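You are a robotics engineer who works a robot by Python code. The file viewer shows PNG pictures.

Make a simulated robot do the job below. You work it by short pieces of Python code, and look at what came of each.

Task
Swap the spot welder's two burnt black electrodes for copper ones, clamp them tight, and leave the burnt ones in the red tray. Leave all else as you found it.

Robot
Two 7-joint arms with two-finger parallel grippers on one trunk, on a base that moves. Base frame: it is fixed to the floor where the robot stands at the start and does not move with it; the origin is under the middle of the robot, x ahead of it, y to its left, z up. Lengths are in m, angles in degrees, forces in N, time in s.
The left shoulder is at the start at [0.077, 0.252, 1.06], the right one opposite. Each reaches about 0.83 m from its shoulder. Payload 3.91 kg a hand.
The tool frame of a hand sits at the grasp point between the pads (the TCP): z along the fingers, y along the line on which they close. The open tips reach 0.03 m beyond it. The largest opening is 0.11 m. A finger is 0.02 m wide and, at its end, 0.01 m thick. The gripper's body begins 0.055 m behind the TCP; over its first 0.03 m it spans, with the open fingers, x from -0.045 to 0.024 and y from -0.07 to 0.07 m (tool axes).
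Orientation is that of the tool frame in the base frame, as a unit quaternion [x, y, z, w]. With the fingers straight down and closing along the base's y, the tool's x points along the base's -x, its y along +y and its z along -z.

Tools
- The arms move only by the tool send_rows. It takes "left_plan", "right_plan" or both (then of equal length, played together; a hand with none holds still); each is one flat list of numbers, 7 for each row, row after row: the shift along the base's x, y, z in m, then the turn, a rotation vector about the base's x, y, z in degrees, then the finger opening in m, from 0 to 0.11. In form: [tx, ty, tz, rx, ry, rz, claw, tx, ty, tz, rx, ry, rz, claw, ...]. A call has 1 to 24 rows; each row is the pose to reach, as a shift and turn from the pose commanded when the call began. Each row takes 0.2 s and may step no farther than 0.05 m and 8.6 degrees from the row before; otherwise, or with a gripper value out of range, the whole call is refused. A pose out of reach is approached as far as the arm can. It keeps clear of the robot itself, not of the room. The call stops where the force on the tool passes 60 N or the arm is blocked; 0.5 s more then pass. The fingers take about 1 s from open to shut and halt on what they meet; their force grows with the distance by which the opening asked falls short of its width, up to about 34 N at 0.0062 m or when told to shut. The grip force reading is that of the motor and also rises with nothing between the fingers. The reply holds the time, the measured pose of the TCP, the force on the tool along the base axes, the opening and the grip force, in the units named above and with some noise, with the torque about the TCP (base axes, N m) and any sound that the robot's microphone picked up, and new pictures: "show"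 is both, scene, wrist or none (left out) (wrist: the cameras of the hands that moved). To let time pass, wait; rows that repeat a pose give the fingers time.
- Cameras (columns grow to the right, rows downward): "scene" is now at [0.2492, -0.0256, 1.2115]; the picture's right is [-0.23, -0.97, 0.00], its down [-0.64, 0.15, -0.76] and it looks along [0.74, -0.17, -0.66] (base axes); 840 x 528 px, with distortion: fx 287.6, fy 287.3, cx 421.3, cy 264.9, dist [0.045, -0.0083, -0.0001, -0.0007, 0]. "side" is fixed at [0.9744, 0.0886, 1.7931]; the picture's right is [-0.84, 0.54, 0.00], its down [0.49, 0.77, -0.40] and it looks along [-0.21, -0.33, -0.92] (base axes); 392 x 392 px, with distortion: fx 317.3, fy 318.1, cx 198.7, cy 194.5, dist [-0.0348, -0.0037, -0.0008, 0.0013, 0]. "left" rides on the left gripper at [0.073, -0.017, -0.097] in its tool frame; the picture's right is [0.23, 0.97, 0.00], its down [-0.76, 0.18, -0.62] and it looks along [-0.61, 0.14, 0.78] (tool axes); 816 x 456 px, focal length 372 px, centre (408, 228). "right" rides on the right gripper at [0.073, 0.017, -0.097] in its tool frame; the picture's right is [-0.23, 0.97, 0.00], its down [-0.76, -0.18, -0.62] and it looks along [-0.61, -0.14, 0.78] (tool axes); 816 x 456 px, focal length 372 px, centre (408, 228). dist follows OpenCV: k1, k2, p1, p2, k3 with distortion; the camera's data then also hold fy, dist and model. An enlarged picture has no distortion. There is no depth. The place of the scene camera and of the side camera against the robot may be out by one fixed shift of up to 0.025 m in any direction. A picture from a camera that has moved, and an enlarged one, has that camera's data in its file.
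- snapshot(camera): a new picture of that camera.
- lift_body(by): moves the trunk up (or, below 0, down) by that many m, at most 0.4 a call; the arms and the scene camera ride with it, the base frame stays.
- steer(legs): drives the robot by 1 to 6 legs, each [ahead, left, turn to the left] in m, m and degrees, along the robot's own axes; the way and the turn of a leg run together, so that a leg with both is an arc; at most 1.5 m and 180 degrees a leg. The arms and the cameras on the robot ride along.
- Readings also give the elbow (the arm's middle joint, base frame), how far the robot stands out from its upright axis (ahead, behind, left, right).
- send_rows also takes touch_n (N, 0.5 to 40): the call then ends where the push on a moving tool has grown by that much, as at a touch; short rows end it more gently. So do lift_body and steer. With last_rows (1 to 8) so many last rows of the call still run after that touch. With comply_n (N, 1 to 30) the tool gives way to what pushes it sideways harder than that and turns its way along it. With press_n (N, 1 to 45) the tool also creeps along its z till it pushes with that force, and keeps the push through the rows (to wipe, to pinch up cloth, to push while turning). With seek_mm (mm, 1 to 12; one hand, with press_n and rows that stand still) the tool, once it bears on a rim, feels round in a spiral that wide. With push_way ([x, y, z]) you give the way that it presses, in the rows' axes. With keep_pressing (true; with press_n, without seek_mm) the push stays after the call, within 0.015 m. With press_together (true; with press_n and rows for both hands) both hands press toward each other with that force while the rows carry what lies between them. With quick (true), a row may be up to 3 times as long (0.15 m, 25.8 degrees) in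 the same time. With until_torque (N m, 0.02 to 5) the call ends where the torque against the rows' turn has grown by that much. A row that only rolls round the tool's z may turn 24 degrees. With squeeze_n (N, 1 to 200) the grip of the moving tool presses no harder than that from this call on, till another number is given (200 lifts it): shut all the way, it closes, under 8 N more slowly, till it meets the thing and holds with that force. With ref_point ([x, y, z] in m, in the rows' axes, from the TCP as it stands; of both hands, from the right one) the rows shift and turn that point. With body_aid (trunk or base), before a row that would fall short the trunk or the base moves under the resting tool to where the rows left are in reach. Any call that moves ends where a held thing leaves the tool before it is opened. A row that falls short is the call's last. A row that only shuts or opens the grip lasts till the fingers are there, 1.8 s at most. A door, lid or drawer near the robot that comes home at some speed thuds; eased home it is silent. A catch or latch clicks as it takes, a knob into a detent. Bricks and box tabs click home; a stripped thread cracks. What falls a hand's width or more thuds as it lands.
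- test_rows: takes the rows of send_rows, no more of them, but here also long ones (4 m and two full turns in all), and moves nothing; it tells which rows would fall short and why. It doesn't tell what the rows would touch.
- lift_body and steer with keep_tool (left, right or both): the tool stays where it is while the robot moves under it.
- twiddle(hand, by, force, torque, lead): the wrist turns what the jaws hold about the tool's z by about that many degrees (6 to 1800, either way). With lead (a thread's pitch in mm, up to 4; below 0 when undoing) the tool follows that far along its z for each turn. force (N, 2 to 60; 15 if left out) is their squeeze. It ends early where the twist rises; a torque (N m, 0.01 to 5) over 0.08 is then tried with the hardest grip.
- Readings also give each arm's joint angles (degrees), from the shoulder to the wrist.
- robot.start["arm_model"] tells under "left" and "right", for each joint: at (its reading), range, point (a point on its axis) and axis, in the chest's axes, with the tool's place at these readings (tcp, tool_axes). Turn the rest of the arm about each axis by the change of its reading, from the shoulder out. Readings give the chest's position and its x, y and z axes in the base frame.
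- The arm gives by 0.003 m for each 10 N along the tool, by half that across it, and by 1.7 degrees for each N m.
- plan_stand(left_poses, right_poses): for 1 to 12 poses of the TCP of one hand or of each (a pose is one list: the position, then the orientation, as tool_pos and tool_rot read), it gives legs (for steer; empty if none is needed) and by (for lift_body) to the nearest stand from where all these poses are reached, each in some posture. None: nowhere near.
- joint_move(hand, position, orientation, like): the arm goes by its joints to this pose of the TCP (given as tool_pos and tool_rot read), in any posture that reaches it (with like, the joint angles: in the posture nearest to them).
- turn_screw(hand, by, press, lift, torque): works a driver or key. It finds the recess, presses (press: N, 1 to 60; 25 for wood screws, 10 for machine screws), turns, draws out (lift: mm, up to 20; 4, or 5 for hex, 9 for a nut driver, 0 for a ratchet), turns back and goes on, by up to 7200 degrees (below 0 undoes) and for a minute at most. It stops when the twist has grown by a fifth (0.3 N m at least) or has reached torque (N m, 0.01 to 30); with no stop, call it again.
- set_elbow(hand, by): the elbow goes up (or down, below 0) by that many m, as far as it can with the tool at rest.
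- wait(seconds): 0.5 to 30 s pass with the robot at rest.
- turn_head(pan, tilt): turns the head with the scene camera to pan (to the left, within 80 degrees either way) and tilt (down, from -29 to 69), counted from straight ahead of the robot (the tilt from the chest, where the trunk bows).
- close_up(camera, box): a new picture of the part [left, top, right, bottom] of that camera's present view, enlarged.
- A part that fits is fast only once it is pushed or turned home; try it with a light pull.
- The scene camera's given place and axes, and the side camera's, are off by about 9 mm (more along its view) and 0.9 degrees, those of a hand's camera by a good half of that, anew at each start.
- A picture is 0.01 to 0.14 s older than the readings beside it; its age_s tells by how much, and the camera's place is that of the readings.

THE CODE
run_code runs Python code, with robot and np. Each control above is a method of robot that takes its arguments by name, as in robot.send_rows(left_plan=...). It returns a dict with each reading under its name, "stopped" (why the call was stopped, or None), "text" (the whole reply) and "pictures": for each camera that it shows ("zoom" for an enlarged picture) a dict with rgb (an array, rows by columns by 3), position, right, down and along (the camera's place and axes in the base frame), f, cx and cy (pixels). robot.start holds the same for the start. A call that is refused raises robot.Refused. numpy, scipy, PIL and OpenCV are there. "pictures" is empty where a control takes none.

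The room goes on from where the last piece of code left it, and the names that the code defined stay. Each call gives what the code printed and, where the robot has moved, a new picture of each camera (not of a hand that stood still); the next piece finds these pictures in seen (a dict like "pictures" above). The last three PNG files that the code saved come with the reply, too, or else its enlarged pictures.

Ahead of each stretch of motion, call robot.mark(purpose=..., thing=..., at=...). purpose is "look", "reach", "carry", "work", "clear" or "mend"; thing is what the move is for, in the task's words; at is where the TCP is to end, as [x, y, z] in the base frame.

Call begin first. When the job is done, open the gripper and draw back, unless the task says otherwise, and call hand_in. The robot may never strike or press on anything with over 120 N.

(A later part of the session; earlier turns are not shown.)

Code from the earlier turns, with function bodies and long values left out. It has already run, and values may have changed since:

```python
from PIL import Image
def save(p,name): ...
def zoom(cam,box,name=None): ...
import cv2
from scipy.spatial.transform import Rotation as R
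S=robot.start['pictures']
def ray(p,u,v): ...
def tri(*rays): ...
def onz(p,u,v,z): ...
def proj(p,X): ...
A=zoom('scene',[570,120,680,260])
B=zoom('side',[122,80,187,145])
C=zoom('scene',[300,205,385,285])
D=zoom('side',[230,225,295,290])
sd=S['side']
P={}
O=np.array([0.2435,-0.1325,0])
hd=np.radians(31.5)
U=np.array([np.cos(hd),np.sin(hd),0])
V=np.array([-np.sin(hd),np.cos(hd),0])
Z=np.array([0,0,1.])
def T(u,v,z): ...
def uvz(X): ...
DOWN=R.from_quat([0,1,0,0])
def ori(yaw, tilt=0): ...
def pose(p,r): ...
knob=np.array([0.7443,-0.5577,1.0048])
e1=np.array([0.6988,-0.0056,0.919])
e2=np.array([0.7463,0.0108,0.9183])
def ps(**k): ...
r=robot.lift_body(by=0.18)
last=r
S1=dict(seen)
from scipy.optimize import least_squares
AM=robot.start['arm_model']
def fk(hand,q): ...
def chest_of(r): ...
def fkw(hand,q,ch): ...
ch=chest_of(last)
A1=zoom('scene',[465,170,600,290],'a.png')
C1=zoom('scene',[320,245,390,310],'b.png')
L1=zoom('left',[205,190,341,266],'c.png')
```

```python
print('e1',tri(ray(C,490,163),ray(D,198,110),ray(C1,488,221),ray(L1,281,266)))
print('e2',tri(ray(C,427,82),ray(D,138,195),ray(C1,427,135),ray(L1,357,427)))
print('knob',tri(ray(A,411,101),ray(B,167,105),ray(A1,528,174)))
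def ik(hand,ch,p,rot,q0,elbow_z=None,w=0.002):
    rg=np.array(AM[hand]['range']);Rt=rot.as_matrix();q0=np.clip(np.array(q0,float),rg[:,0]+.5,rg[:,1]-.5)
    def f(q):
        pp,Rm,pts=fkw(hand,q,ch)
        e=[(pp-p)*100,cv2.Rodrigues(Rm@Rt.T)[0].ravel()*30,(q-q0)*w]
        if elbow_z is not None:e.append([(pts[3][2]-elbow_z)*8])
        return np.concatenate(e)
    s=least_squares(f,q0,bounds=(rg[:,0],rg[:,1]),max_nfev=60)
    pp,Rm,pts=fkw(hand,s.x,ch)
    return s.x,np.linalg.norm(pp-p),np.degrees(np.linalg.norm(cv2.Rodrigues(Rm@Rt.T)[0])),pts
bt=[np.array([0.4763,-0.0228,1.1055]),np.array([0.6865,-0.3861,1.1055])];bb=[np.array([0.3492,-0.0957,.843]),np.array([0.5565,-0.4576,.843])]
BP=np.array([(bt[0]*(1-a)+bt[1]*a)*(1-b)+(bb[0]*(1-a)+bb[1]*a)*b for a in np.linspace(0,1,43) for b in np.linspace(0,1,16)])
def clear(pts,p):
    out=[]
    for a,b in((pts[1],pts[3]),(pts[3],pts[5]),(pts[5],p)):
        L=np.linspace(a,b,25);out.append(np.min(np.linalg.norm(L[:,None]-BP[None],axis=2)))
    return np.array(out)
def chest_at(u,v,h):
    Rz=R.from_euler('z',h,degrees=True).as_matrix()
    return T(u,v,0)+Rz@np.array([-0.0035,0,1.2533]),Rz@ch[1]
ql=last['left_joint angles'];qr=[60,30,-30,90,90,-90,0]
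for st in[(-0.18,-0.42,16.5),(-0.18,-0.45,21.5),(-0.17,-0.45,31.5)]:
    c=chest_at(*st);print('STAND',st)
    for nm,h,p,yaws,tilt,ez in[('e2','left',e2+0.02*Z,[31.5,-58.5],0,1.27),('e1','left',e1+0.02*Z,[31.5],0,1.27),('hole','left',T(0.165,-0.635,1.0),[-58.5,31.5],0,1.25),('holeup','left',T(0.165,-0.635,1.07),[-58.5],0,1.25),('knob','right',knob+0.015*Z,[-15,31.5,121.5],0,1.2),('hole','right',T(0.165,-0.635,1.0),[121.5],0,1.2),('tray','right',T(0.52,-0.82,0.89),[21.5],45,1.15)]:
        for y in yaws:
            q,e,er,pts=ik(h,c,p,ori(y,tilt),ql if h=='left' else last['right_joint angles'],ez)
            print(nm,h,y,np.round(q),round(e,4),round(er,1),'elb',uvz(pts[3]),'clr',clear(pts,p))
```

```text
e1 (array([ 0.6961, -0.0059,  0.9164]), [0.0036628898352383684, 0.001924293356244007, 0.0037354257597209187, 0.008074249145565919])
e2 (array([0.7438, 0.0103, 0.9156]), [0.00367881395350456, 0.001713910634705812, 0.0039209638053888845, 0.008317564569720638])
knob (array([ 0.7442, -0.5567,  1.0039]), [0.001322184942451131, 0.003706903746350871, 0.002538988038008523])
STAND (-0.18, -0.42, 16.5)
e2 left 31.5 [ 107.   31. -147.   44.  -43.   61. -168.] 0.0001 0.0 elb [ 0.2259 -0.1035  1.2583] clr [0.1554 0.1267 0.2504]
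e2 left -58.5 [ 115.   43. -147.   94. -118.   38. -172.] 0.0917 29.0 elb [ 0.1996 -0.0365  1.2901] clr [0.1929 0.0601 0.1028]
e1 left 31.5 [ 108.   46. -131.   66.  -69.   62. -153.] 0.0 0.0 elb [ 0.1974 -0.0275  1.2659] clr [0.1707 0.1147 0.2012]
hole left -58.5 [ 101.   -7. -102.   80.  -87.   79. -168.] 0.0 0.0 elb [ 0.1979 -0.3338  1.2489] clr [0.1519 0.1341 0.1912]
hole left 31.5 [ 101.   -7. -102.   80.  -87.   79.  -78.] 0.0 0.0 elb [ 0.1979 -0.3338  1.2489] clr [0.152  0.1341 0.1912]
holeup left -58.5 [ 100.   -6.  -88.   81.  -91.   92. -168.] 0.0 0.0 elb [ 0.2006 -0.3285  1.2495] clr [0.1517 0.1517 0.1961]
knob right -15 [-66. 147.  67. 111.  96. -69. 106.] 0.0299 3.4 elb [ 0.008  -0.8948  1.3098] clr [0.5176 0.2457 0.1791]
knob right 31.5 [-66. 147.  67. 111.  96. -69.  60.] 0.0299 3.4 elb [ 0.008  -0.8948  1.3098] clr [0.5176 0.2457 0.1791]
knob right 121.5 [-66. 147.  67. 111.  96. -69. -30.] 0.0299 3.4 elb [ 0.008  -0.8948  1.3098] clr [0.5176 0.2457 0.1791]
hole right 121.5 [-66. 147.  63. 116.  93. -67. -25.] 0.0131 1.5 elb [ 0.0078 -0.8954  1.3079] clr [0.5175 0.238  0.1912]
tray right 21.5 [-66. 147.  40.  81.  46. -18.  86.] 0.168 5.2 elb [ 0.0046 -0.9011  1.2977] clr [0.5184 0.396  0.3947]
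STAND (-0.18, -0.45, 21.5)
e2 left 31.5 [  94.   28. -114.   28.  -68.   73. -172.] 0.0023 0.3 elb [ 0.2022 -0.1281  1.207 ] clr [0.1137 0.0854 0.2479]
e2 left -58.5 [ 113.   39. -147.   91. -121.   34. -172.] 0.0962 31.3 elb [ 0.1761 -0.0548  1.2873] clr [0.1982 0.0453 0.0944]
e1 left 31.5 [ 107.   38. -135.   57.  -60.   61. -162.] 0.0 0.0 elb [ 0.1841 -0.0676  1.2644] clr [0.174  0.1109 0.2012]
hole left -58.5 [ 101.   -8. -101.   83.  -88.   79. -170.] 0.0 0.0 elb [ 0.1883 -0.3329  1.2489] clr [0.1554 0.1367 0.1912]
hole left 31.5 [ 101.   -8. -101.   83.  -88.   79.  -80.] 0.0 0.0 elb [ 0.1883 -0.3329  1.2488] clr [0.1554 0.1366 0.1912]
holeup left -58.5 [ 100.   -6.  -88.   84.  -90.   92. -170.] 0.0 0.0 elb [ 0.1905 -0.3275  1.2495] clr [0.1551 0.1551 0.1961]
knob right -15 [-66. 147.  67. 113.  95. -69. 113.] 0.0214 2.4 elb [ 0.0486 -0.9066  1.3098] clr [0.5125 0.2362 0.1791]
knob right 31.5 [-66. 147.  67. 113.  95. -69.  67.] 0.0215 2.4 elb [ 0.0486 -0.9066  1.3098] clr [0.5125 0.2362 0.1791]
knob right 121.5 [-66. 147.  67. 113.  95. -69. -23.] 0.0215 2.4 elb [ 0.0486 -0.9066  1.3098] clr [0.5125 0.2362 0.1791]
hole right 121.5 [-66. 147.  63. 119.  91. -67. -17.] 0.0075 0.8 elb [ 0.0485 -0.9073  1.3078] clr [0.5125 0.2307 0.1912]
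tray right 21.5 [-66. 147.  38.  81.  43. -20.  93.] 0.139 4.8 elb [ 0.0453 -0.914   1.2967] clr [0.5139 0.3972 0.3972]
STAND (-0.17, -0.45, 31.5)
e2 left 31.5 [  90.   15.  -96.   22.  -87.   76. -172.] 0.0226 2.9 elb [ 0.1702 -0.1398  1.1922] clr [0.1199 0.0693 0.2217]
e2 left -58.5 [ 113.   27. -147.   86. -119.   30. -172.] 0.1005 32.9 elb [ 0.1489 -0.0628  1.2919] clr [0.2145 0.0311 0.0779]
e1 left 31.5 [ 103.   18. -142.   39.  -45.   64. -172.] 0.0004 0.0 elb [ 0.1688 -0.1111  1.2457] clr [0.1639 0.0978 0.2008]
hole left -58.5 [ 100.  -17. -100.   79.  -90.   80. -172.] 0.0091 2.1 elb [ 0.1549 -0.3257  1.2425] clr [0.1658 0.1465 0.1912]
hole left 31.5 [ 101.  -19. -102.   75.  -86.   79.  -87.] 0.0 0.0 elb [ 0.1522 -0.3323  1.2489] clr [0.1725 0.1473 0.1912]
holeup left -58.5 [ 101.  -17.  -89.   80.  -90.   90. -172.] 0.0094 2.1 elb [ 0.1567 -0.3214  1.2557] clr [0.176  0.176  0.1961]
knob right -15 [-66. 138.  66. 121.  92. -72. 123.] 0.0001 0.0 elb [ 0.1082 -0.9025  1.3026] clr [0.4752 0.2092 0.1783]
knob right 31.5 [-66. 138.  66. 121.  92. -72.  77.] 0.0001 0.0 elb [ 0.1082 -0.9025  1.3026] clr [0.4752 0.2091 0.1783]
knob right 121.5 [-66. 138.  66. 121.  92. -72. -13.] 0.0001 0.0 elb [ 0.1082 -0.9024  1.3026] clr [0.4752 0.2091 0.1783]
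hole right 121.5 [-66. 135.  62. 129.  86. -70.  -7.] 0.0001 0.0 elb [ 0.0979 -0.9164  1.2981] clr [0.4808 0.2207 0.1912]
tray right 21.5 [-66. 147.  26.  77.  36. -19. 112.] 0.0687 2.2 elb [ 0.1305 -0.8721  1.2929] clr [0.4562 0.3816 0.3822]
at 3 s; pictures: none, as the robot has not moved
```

```python
def arc_to(r,xy,h):
    x,y,h0=r['robot x, y, heading'];th=np.radians(h-h0)
    d=R.from_euler('z',-(np.radians(h0)+th/2)).apply([xy[0]-x,xy[1]-y,0])/np.sinc(th/2/np.pi)
    return [float(d[0]),float(d[1]),float(h-h0)]
leg=arc_to(last,T(-0.205,-0.46,0),39);print(leg,T(-0.205,-0.46,0))
robot.mark(purpose='reach',thing='clamp knob of the spot welder',at=[0.744,-0.558,1.02])
r=robot.steer(legs=[leg]);print(r['text']);last=r
print(uvz(list(r['robot x, y, heading'][:2])+[0]))
```

```text
[0.08287742058990188, -0.7134045585293954, 38.8] [ 0.3091 -0.6318  0.    ]
clock: 6.2
left_tool_pos: [0.4087, 0.1113, 1.196]
left_tool_rot: [-0.021, 1.0, 0.0, 0.0]
left_contact_force: [-0.4, 0.0, 0.1]
left_ft_torque: [0.02, 0.02, 0.04]
left_gripper_width: 0.11
left_grip_force: 0.2
left_joint angles: [98.2, 31.4, -63.8, 106.3, -84.2, 114.6, -104.2]
left_elbow: [0.3023, 0.3694, 1.253]
right_tool_pos: [0.378, -0.5373, 1.2278]
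right_tool_rot: [-0.02, 1.0, 0.0, 0.001]
right_contact_force: [-0.6, -0.3, -0.2]
right_ft_torque: [-0.04, 0.01, 0.04]
right_gripper_width: 0.1098
right_grip_force: 0.0
right_joint angles: [8.0, 113.5, 10.7, 100.6, 114.7, -93.5, 14.1]
right_elbow: [0.0783, -0.5985, 1.3874]
trunk travel left (down, up): [-0.503, 0.012]
robot x, y, heading: [0.009, -0.0495, 2.4]
stands out: [0.454, 0.28, 0.475, 0.627]
chest position: [-0.0004, -0.0455, 1.2537]
chest axes: [[0.9841, 0.0414, -0.1728], [-0.042, 0.9991, 0.0], [0.1726, 0.0072, 0.985]]
head pan, tilt: [-13.1, 41.0]
stops so far: 1
stopped in leg 1: the robot was blocked (the scanner: something stands in the base's way); the commanded pose is now the measured one
[-0.1566  0.1933  0.    ]
at 6 s; pictures: scene, right, left, side
```

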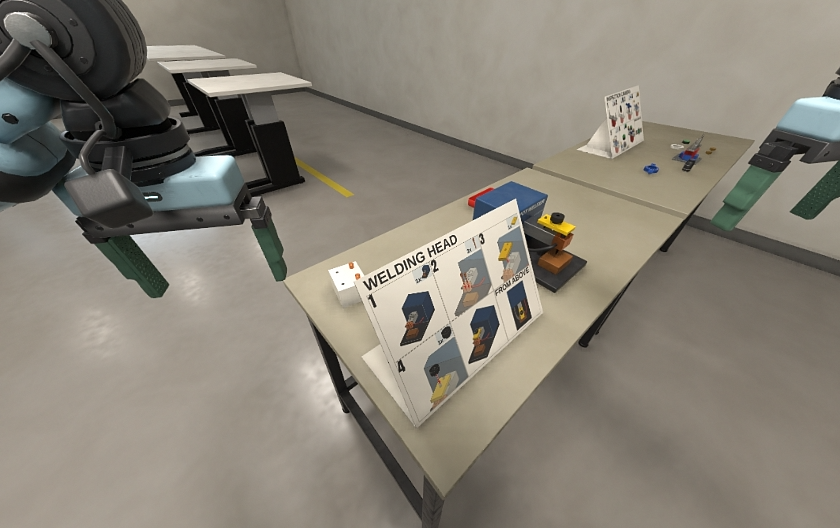

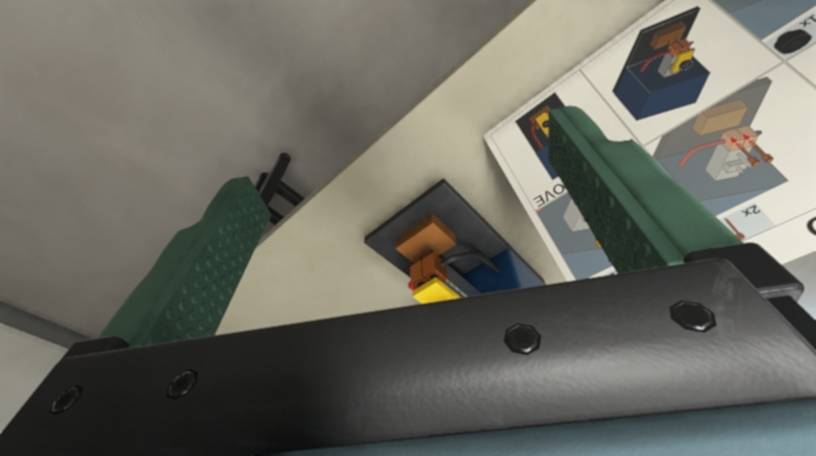

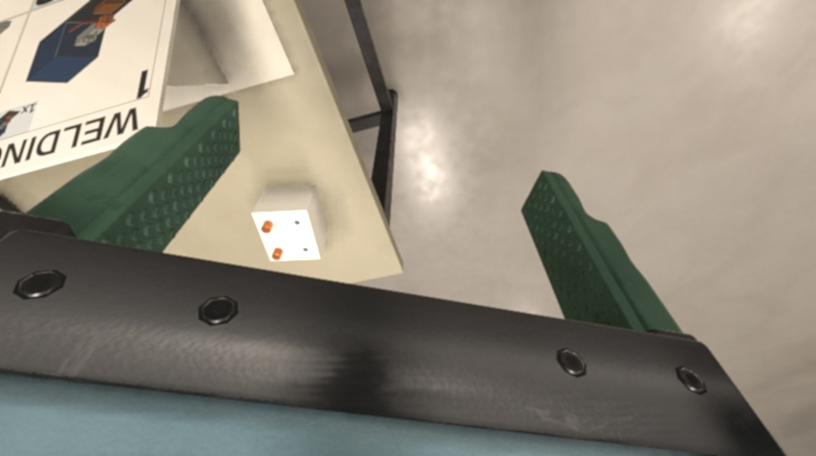

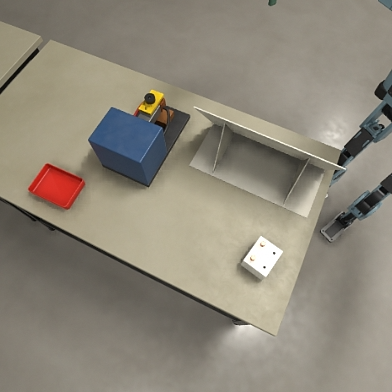

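```python
S2=dict(seen)
robot.mark(purpose='look',thing='floor on the way to the spot welder',at=last['right_tool_pos'])
r=robot.turn_head(pan=-50,tilt=62);print(r['text'][-300:]);last=r
print({a:b for a,b in r['pictures']['scene'].items() if a!='rgb'})
```

```text
travel left (down, up): [-0.503, 0.012]
robot x, y, heading: [0.009, -0.0495, 2.4]
stands out: [0.454, 0.28, 0.475, 0.627]
chest position: [-0.0004, -0.0455, 1.2537]
chest axes: [[0.9841, 0.0414, -0.1728], [-0.042, 0.9991, 0.0], [0.1726, 0.0073, 0.985]]
head pan, tilt: [-50.0, 62.1]
stops so far: 1
{'position': array([ 0.0876, -0.1047,  1.3802]), 'right': array([-0.7386, -0.6742,  0.    ]), 'down': array([-0.5957,  0.6526, -0.4683]), 'along': array([ 0.3157, -0.3458, -0.8836]), 'f': 287.6, 'cx': 421.3, 'cy': 264.9, 'fy': 287.3, 'dist': array([ 0.045 , -0.0083, -0.0001, -0.0007,  0.    ]), 'model': 'radial', 'age_s': 0.094}
at 8 s; pictures: scene, side
```

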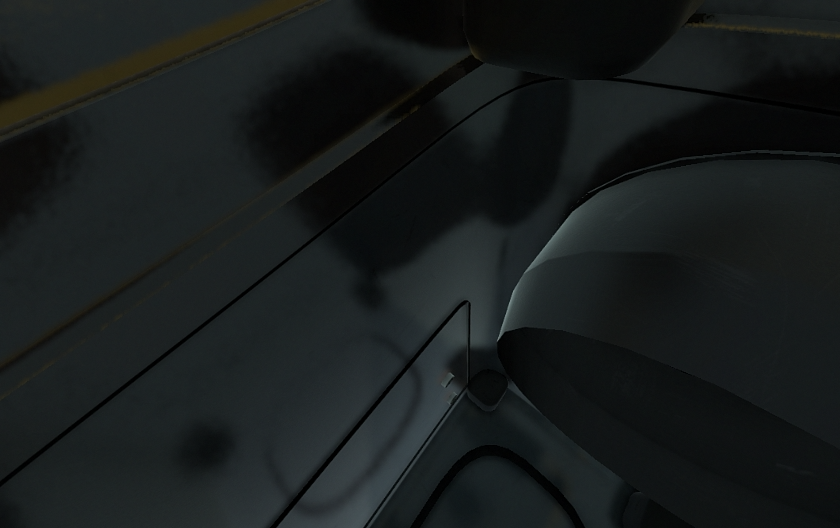

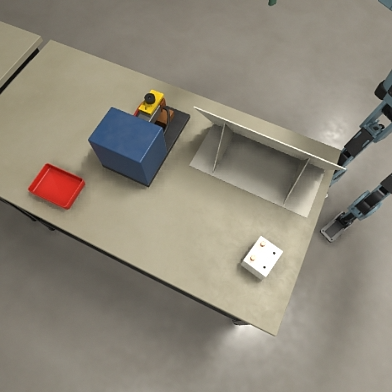

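```python
r=robot.turn_head(pan=-50,tilt=38);last=r
print({a:b for a,b in r['pictures']['scene'].items() if a!='rgb'})
```

```text
{'position': array([ 0.1105, -0.1299,  1.4223]), 'right': array([-0.7386, -0.6741,  0.    ]), 'down': array([-0.4158,  0.4556, -0.7872]), 'along': array([ 0.5306, -0.5814, -0.6168]), 'f': 287.6, 'cx': 421.3, 'cy': 264.9, 'fy': 287.3, 'dist': array([ 0.045 , -0.0083, -0.0001, -0.0007,  0.    ]), 'model': 'radial', 'age_s': 0.103}
at 9 s; pictures: scene, side
```

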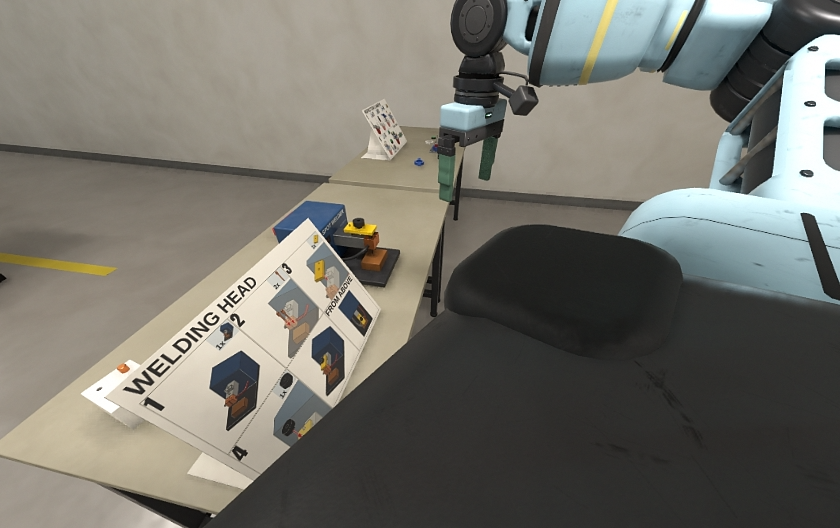

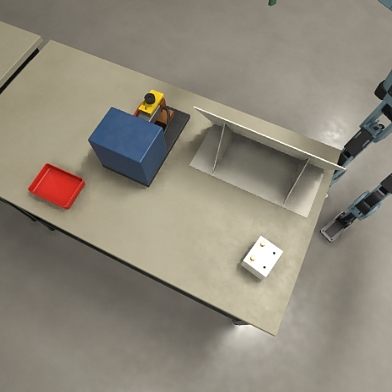

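```python
from PIL import ImageDraw
def draw(p,Xs,name,rad=2,col=(255,0,0),scale=1):
    im=Image.fromarray(np.asarray(p['rgb']).astype(np.uint8))
    if scale!=1: im=im.resize((im.width*scale,im.height*scale),Image.LANCZOS)
    d=ImageDraw.Draw(im)
    for X in Xs:
        if (np.array(X)-p['position'])@p['along']<=0: continue
        u,v=proj(p,X)*scale;d.ellipse([u-rad,v-rad,u+rad,v+rad],outline=col)
    im.save(name)
fl=[T(u,v,0) for u in(-0.6,-0.4,-0.2,0) for v in np.arange(-0.8,0.3,0.1)]
draw(seen['side'],fl,'a.png',scale=2);draw(S2['right'],fl,'b.png')
G=zoom('side',[280,60,392,250],'c.png')
print('leg top',tri(ray(S1['scene'],447,490),ray(S2['scene'],434,502)))
print('far leg foot',uvz(onz(S1['scene'],349,410,0)),uvz(onz(S1['left'],388,94,0)))
print('right near leg foot',uvz(onz(S1['right'],289,170,0)))
```

```text
leg top (array([ 0.2807, -0.1181,  0.6203]), [0.0017446318017588886, 0.0017446318017589944])
far leg foot [ 0.6212 -0.0225  0.    ] [ 0.6087 -0.0337  0.    ]
right near leg foot [ 0.0398 -1.1959 -0.    ]
at 9 s; pictures: a.png, b.png, c.png
```

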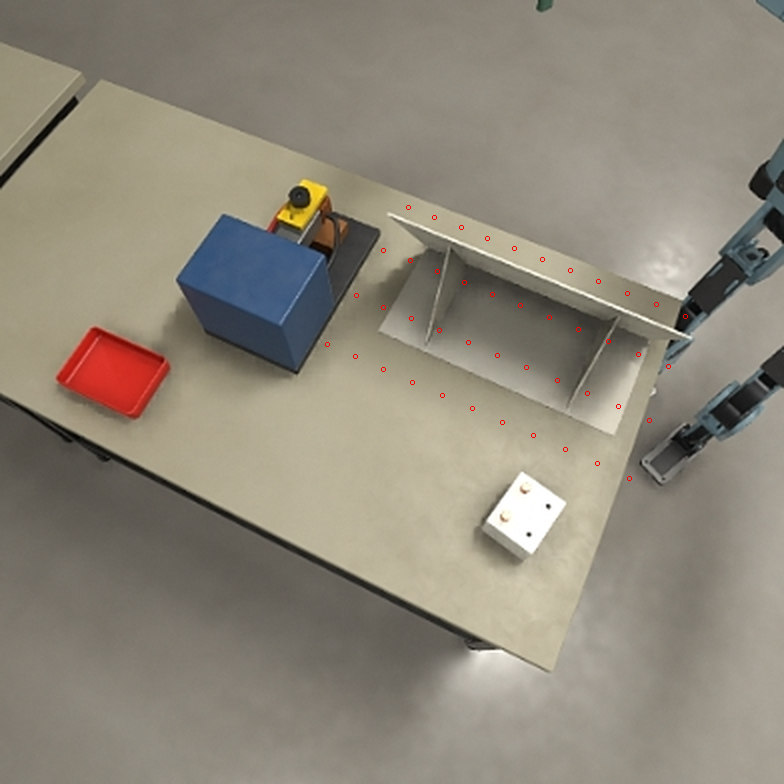

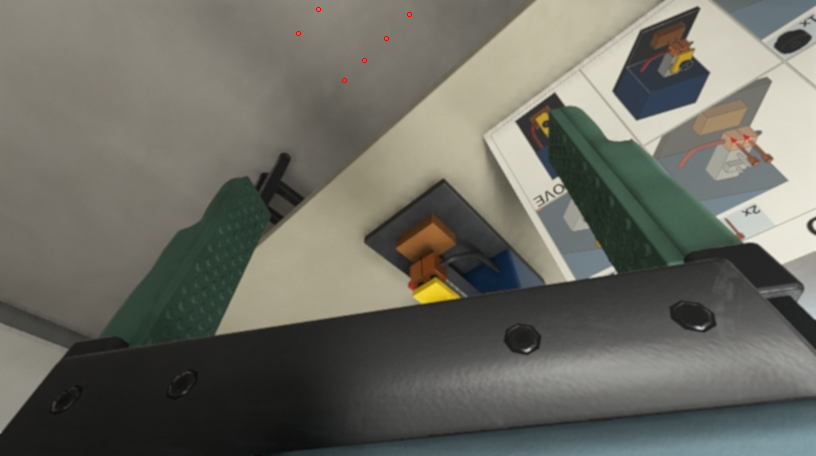

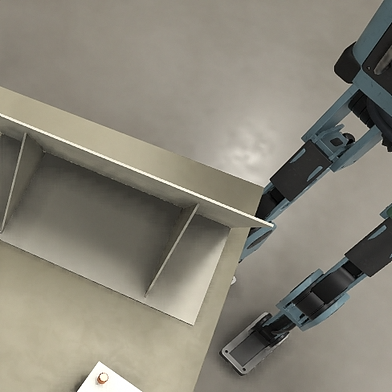

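```python
robot.mark(purpose='reach',thing='clamp knob of the spot welder',at=[0.744,-0.558,1.02])
r=robot.turn_head(pan=-13.1,tilt=41);last=r
w1=T(-0.35,0.07,0)
leg1=arc_to(last,w1,15)
leg2=arc_to({'robot x, y, heading':[w1[0],w1[1],15]},T(-0.21,-0.46,0),39)
print(leg1,leg2)
r=robot.steer(legs=[leg1,leg2]);print(r['text']);last=r
print(uvz(list(r['robot x, y, heading'][:2])+[0]))
```

```text
[-0.1307944230015632, -0.1889962953408185, 12.6] [0.18248292396380492, -0.521183845598247, 24.0]
clock: 17.4
left_tool_pos: [0.5286, -0.2591, 1.1948]
left_tool_rot: [-0.338, 0.941, 0.0, 0.0]
left_contact_force: [-0.2, 0.5, -0.5]
left_ft_torque: [0.0, 0.01, 0.01]
left_gripper_width: 0.11
left_grip_force: 0.1
left_joint angles: [98.2, 31.4, -63.8, 106.3, -84.2, 114.6, -104.2]
left_elbow: [0.2832, -0.1176, 1.2529]
right_tool_pos: [0.8942, -0.7957, 1.2282]
right_tool_rot: [-0.338, 0.941, 0.0, 0.001]
right_contact_force: [0.2, -0.2, 0.4]
right_ft_torque: [-0.02, -0.01, -0.04]
right_gripper_width: 0.1098
right_grip_force: 0.0
right_joint angles: [8.0, 113.5, 10.7, 100.6, 114.7, -93.5, 14.1]
right_elbow: [0.6888, -1.0246, 1.3853]
trunk travel left (down, up): [-0.503, 0.012]
robot x, y, heading: [0.2999, -0.628, 39.4]
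stands out: [0.454, 0.28, 0.476, 0.626]
chest position: [0.2975, -0.6314, 1.254]
chest axes: [[0.7603, 0.6262, -0.1729], [-0.6358, 0.7719, -0.0005], [0.1331, 0.1103, 0.9849]]
head pan, tilt: [-13.1, 41.0]
stops so far: 1
[-0.2108 -0.452   0.    ]
at 17 s; pictures: scene, right, left, side
```

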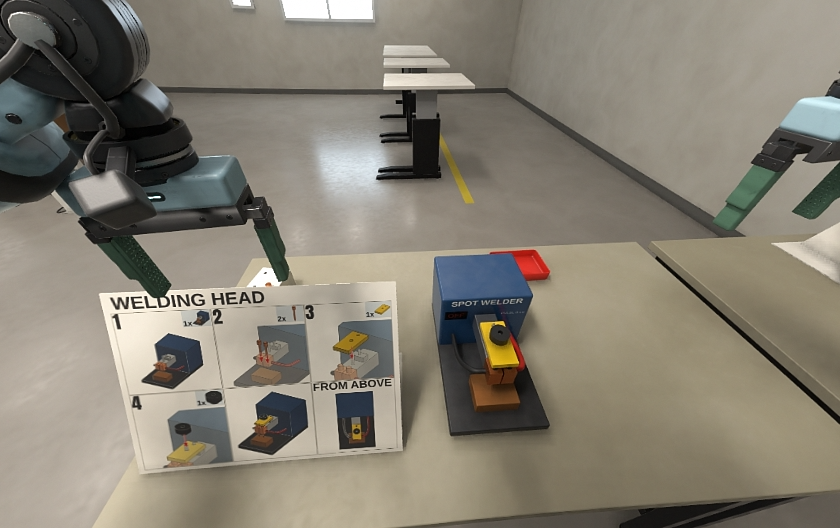

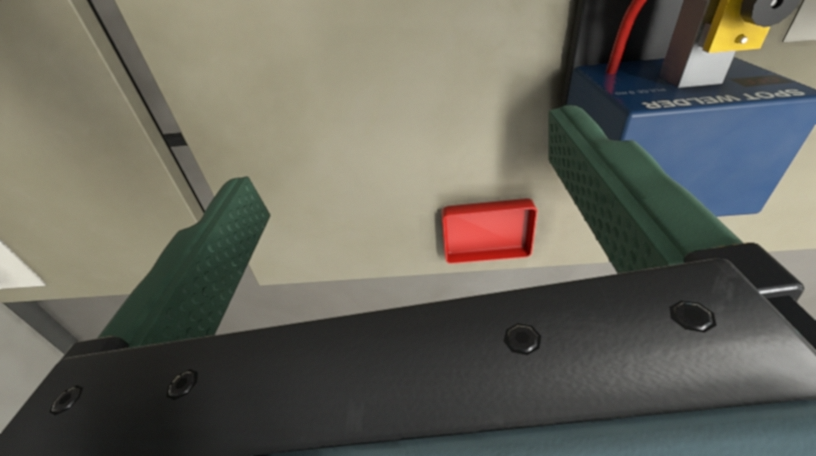

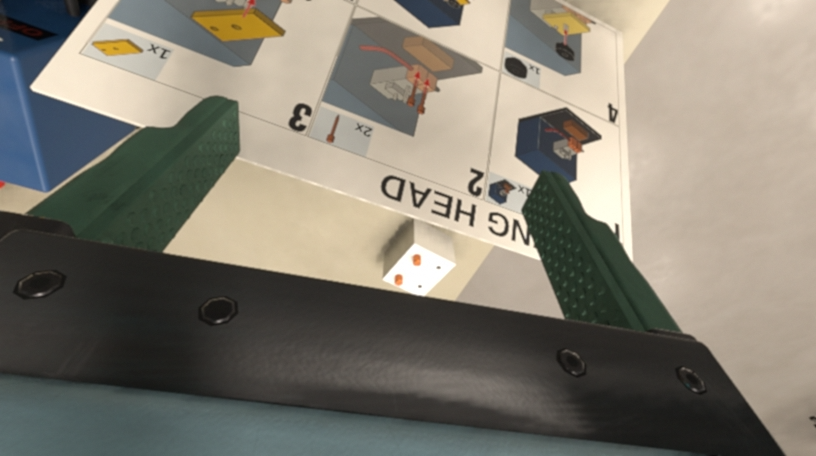

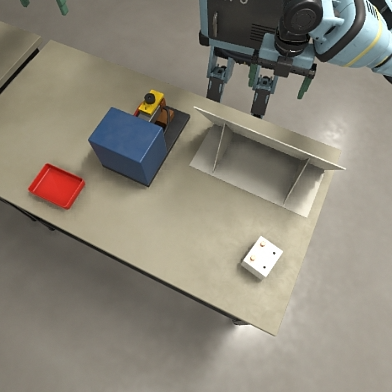

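```python
S3=dict(seen)
A3=zoom('scene',[430,308,570,396],'a.png')
G=zoom('scene',[205,300,405,460],'b.png')
R3=zoom('right',[660,0,816,87],'c.png')
L3=zoom('left',[350,222,486,298])
print({a:b for a,b in A3.items() if a!='rgb'})
```

```text
{'position': array([ 0.4228, -0.5603,  1.4164]), 'right': array([ 0.4442, -0.8959,  0.0005]), 'down': array([-0.5876, -0.2917, -0.7547]), 'along': array([ 0.6763,  0.335 , -0.656 ]), 'f': 1729.8, 'cx': -48.4, 'cy': -256.6, 'age_s': 0.102}
at 17 s; pictures: a.png, b.png, c.png
```

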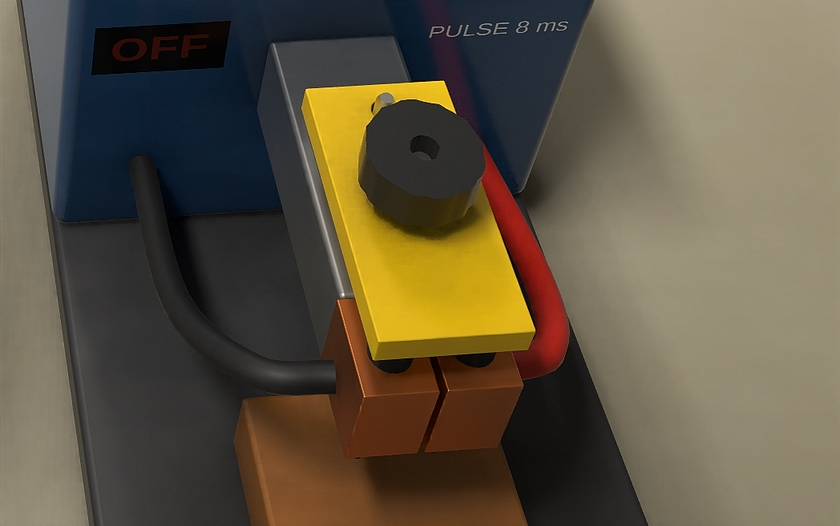

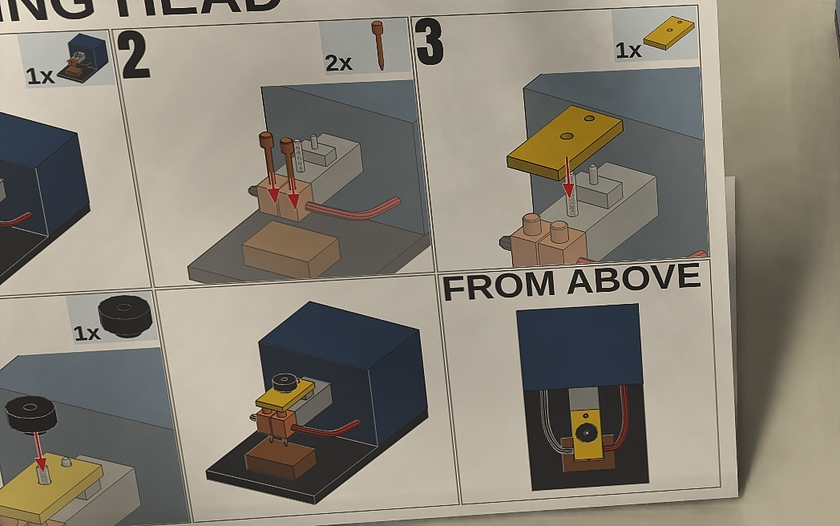

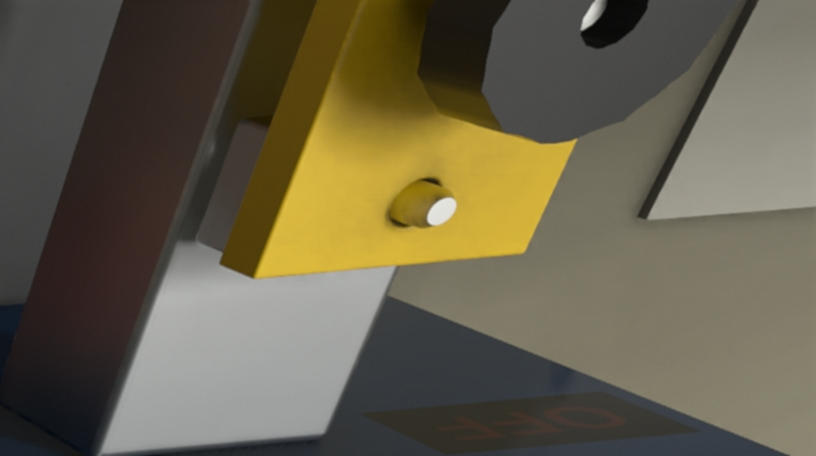

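```python
OBS=[]
def add(cam,p,**k):
    for n,uv in k.items(): OBS.append((cam,p,n,np.array(uv,float)))
add('scene',A,knob=(411,101),pin=(340,117),FL=(471,180),FR=(498,155),BL=(304,131))
add('side',B,knob=(167,105),pin=(143,168),FL=(251,84),FR=(180,58),BL=(174,204),BR=(101,178))
add('scene',A1,knob=(528,174),pin=(476,179),FL=(571,246),FR=(603,219),BL=(444,194),BR=(479,170),btr=(361,104))
add('scene',A3,knob=(424,148),pin=(386,98),FL=(378,342),FR=(535,332),BL=(305,88),BR=(444,81))
add('right',R3,knob=(615,15),pin=(441,210),BL=(525,252),BR=(256,278))
add('scene',C,e1=(490,163),e2=(427,82),h1=(359,248),h2=(302,161),k1=(319,307),k2=(221,147),k3=(465,77),k4=(584,220))
add('side',D,e1=(198,110),e2=(138,195),h1=(265,169),h2=(207,254),k1=(319,159),k2=(216,312),k3=(79,213),k4=(185,64))
add('scene',C1,e1=(488,221),e2=(427,135),h1=(374,298),h2=(319,208),k1=(344,358),k2=(247,194),k3=(459,118))
add('left',L1,e1=(281,266),e2=(357,427),h1=(470,212),h2=(533,375),k1=(521,136),k2=(627,430),k3=(330,453),k4=(192,164))
add('scene',S['scene'],btr=(583,105),tcf=(251,246));add('side',S['side'],btr=(194,107),tcf=(275,334))
add('scene',S3['scene'],btr=(396,282));add('left',S3['left'],btr=(31,89));add('left',S1['left'],tcf=(395,273));add('left',S2['left'],tcf=(402,273))
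CAL={c:np.zeros(6) for c in('scene','side','left','right')}
def fix(cam,p,c=None):
    c=CAL[cam] if c is None else c
    M=np.array([p['right'],p['down'],p['along']]).T
    M2=M@cv2.Rodrigues(np.array(c[3:],float))[0]
    q=dict(p);q['position']=np.array(p['position'])+M@c[:3];q['right'],q['down'],q['along']=M2.T
    return q
PT={};EXTRA=[]
def ba(verbose=True):
    names=sorted({o[2] for o in OBS});names=[n for n in names if sum(o[2]==n for o in OBS)>1];cams=list(CAL)
    x0=np.concatenate([CAL[c] for c in cams]+[PT[n] if n in PT else tri(*[ray(fix(o[0],o[1]),*o[3]) for o in OBS if o[2]==n])[0] for n in names])
    sig={'scene':(0.012,0.012),'side':(0.012,0.012),'left':(0.0035,0.006),'right':(0.0035,0.006)}
    ob=[o for o in OBS if o[2] in names]
    def f(x):
        cal={c:x[6*i:6*i+6] for i,c in enumerate(cams)};pt={n:x[24+3*i:27+3*i] for i,n in enumerate(names)}
        e=[]
        for cam,p,n,uv in ob:
            dist=np.linalg.norm(pt[n]-p['position']);s=np.hypot(1.0,0.0003*p['f']/dist)
            e.append((proj(fix(cam,p,cal[cam]),pt[n])-uv)/s)
        for c in cams:e+= [cal[c][:3]/sig[c][0],cal[c][3:]/sig[c][1]]
        for g in EXTRA:e.append(np.atleast_1d(g(cal,pt)))
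        return np.concatenate(e)
    s=least_squares(f,x0,x_scale=0.01,loss='soft_l1',f_scale=2)
    cov=np.linalg.inv(s.jac.T@s.jac);sg=np.sqrt(np.diag(cov))
    for i,c in enumerate(cams):
        CAL[c]=s.x[6*i:6*i+6]
        if verbose:print(c,CAL[c],sg[6*i:6*i+3])
    for i,n in enumerate(names):
        PT[n]=s.x[24+3*i:27+3*i]
        if verbose:print(n,PT[n],'uvz',uvz(PT[n]),'+-',sg[24+3*i:27+3*i])
    res=f(s.x)[:2*len(ob)].reshape(-1,2)
    print('rms',np.sqrt((res**2).mean()),'worst',[(ob[i][0],ob[i][2],np.round(res[i],1)) for i in np.argsort(-np.abs(res).max(1))[:4]])
ba()
print(np.linalg.norm(PT['FL']-PT['FR']),np.linalg.norm(PT['FL']-PT['BL']))
d=PT['BL']+PT['BR']-PT['FL']-PT['FR'];print(np.degrees(np.arctan2(d[1],d[0])))
FR1=zoom('right',[170,160,306,236],'a.png');FR2=zoom('right',[510,90,646,166],'b.png')
```

```text
scene [-0.0027  0.0162  0.0064  0.0063 -0.0047 -0.0074] [0.0028 0.0034 0.0028]
side [ 0.0023  0.0011  0.0129 -0.0134 -0.0004  0.0084] [0.0066 0.006  0.0036]
left [ 0.0031  0.0076  0.0044  0.0075  0.0133 -0.0017] [0.0029 0.003  0.003 ]
right [ 0.0005  0.0051  0.001  -0.0044  0.0013  0.0049] [0.0028 0.0032 0.0029]
BL [ 0.7669 -0.5072  0.9705] uvz [ 0.2505 -0.593   0.9705] +- [0.0021 0.002  0.0038]
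BR [ 0.7898 -0.5444  0.9698] uvz [ 0.2506 -0.6366  0.9698] +- [0.0021 0.002  0.0039]
FL [ 0.6936 -0.5519  0.9696] uvz [ 0.1646 -0.5928  0.9696] +- [0.0023 0.0022 0.0039]
FR [ 0.7162 -0.5892  0.9699] uvz [ 0.1644 -0.6364  0.9699] +- [0.0023 0.0021 0.0039]
btr [ 0.6873 -0.379   1.0865] uvz [ 0.2496 -0.4421  1.0865] +- [0.0021 0.0021 0.0039]
e1 [0.7024 0.0019 0.9004] uvz [ 0.4615 -0.1252  0.9004] +- [0.0016 0.0019 0.004 ]
e2 [0.75   0.0185 0.9001] uvz [ 0.5108 -0.1359  0.9001] +- [0.0017 0.0018 0.004 ]
h1 [0.6887 0.04   0.8869] uvz [ 0.4697 -0.0856  0.8869] +- [0.0017 0.0019 0.004 ]
h2 [0.7361 0.0565 0.8869] uvz [ 0.5188 -0.0963  0.8869] +- [0.0018 0.0018 0.004 ]
k1 [0.6643 0.0501 0.8867] uvz [ 0.4542 -0.0642  0.8867] +- [0.0017 0.002  0.0041]
k2 [0.7489 0.0799 0.8869] uvz [ 0.5419 -0.083   0.8869] +- [0.0018 0.0018 0.004 ]
k3 [0.7747 0.0086 0.8861] uvz [ 0.5266 -0.1573  0.8861] +- [0.0017 0.0017 0.004 ]
k4 [ 0.6893 -0.0214  0.8865] uvz [ 0.4382 -0.1382  0.8865] +- [0.0016 0.002  0.004 ]
knob [ 0.7442 -0.5467  0.9924] uvz [ 0.2105 -0.6147  0.9924] +- [0.0022 0.0021 0.0038]
pin [ 0.7701 -0.5309  0.9761] uvz [ 0.2408 -0.6148  0.9761] +- [0.0021 0.002  0.0038]
tcf [0.8056 0.2214 0.8214] uvz [0.6642 0.008  0.8214] +- [0.0034 0.0022 0.005 ]
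rms 0.5534824066338315 worst [('side', 'BR', array([-0.9, -2. ])), ('scene', 'pin', array([ 1.7, -0.2])), ('scene', 'FL', array([-0.4, -1.6])), ('side', 'FL', array([0.5, 1.4]))]
0.04359978009745704 0.08591990374864657
31.35366911935646
at 17 s; pictures: a.png, b.png
```

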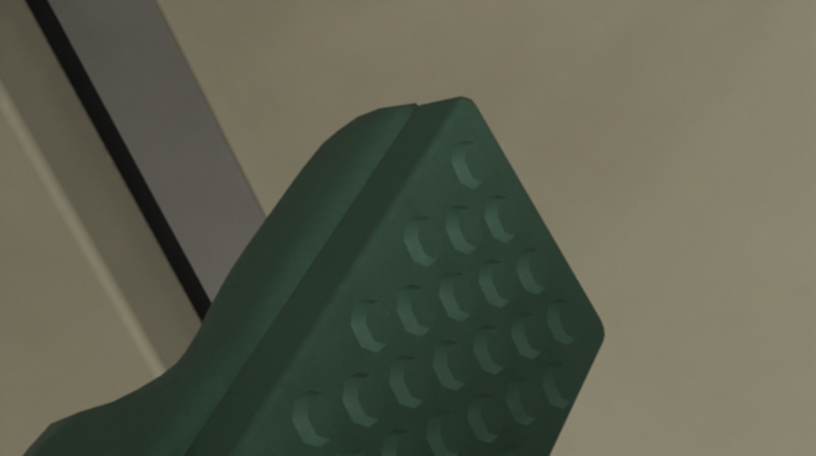

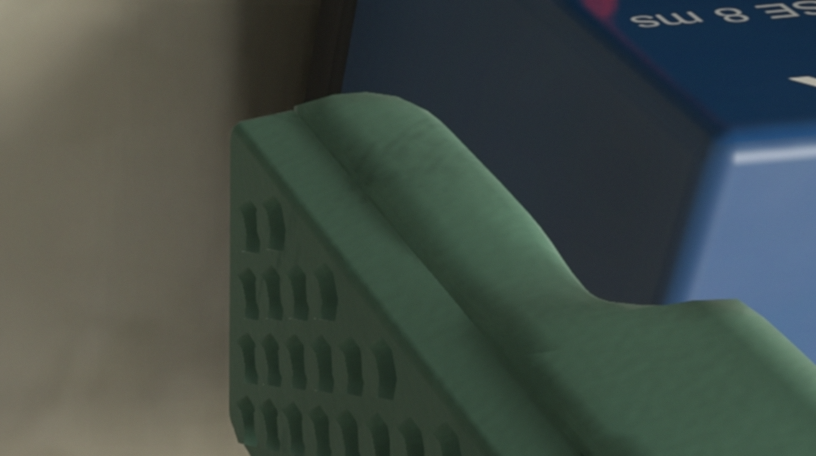

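```python
def camM(hand):
    s=1 if hand=='right' else -1
    a=np.array([-0.607,-0.1418*s,0.7819]);a/=np.linalg.norm(a)
    rr=np.array([-0.2274*s,0.9738,0]);rr-=a*(rr@a);rr/=np.linalg.norm(rr)
    return np.array([0.073,0.017*s,-0.097]),np.array([rr,np.cross(a,rr),a]).T
def tool_from(hand,p):
    c,M=camM(hand);Mw=np.array([p['right'],p['down'],p['along']]).T
    Rt=R.from_matrix(Mw@M.T);return np.array(p['position'])-Rt.apply(c),Rt
def in_tool(hand,p):
    c,M=camM(hand);q=dict(p);q['position']=c;q['right'],q['down'],q['along']=M.T;return q
for h in('right','left'):
    a=[];b=[]
    for i in range(12):
        r=robot.snapshot(camera=h);p=r['pictures'][h]
        a.append(tool_from(h,p)[0]);b.append(r.get(h+'_tool_pos',[0,0,0]))
    print(h,np.mean(a,0),np.std(a,0),np.mean(b,0),np.std(b,0),tool_from(h,p)[1].as_quat())
print(r.keys())
for p,sy in((FR1,-1),(FR2,1)):
    for sx in(1,-1): print(sy,sx,proj(in_tool('right',p),[0.01*sx,0.055*sy,0.03]))
FL1=zoom('left',[160,85,296,161],'a.png');FL2=zoom('left',[480,155,616,231],'b.png')
for p,sy in((FL1,-1),(FL2,1)):
    for sx in(1,-1): print(sy,sx,proj(in_tool('left',p),[0.01*sx,0.055*sy,0.03]))
G=zoom('scene',[100,180,310,312],'c.png')
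```

```text
right [ 0.8941 -0.7961  1.2287] [0. 0. 0.] [0. 0. 0.] [0. 0. 0.] [-0.3373  0.9414 -0.0004  0.0007]
left [ 0.5278 -0.2593  1.1951] [0. 0. 0.] [0. 0. 0.] [0. 0. 0.] [-0.338   0.9412 -0.0002  0.0013]
dict_keys(['stopped', 'text', 'taken', 'pictures'])
-1 1 [585.2513 130.0911]
-1 -1 [712.7436 363.8083]
1 1 [255.185  186.8997]
1 -1 [252.5958 476.4381]
-1 1 [620.815  216.8997]
-1 -1 [623.4042 506.4381]
1 1 [410.7487 160.0911]
1 -1 [283.2564 393.8083]
at 17 s; pictures: a.png, b.png, c.png
```

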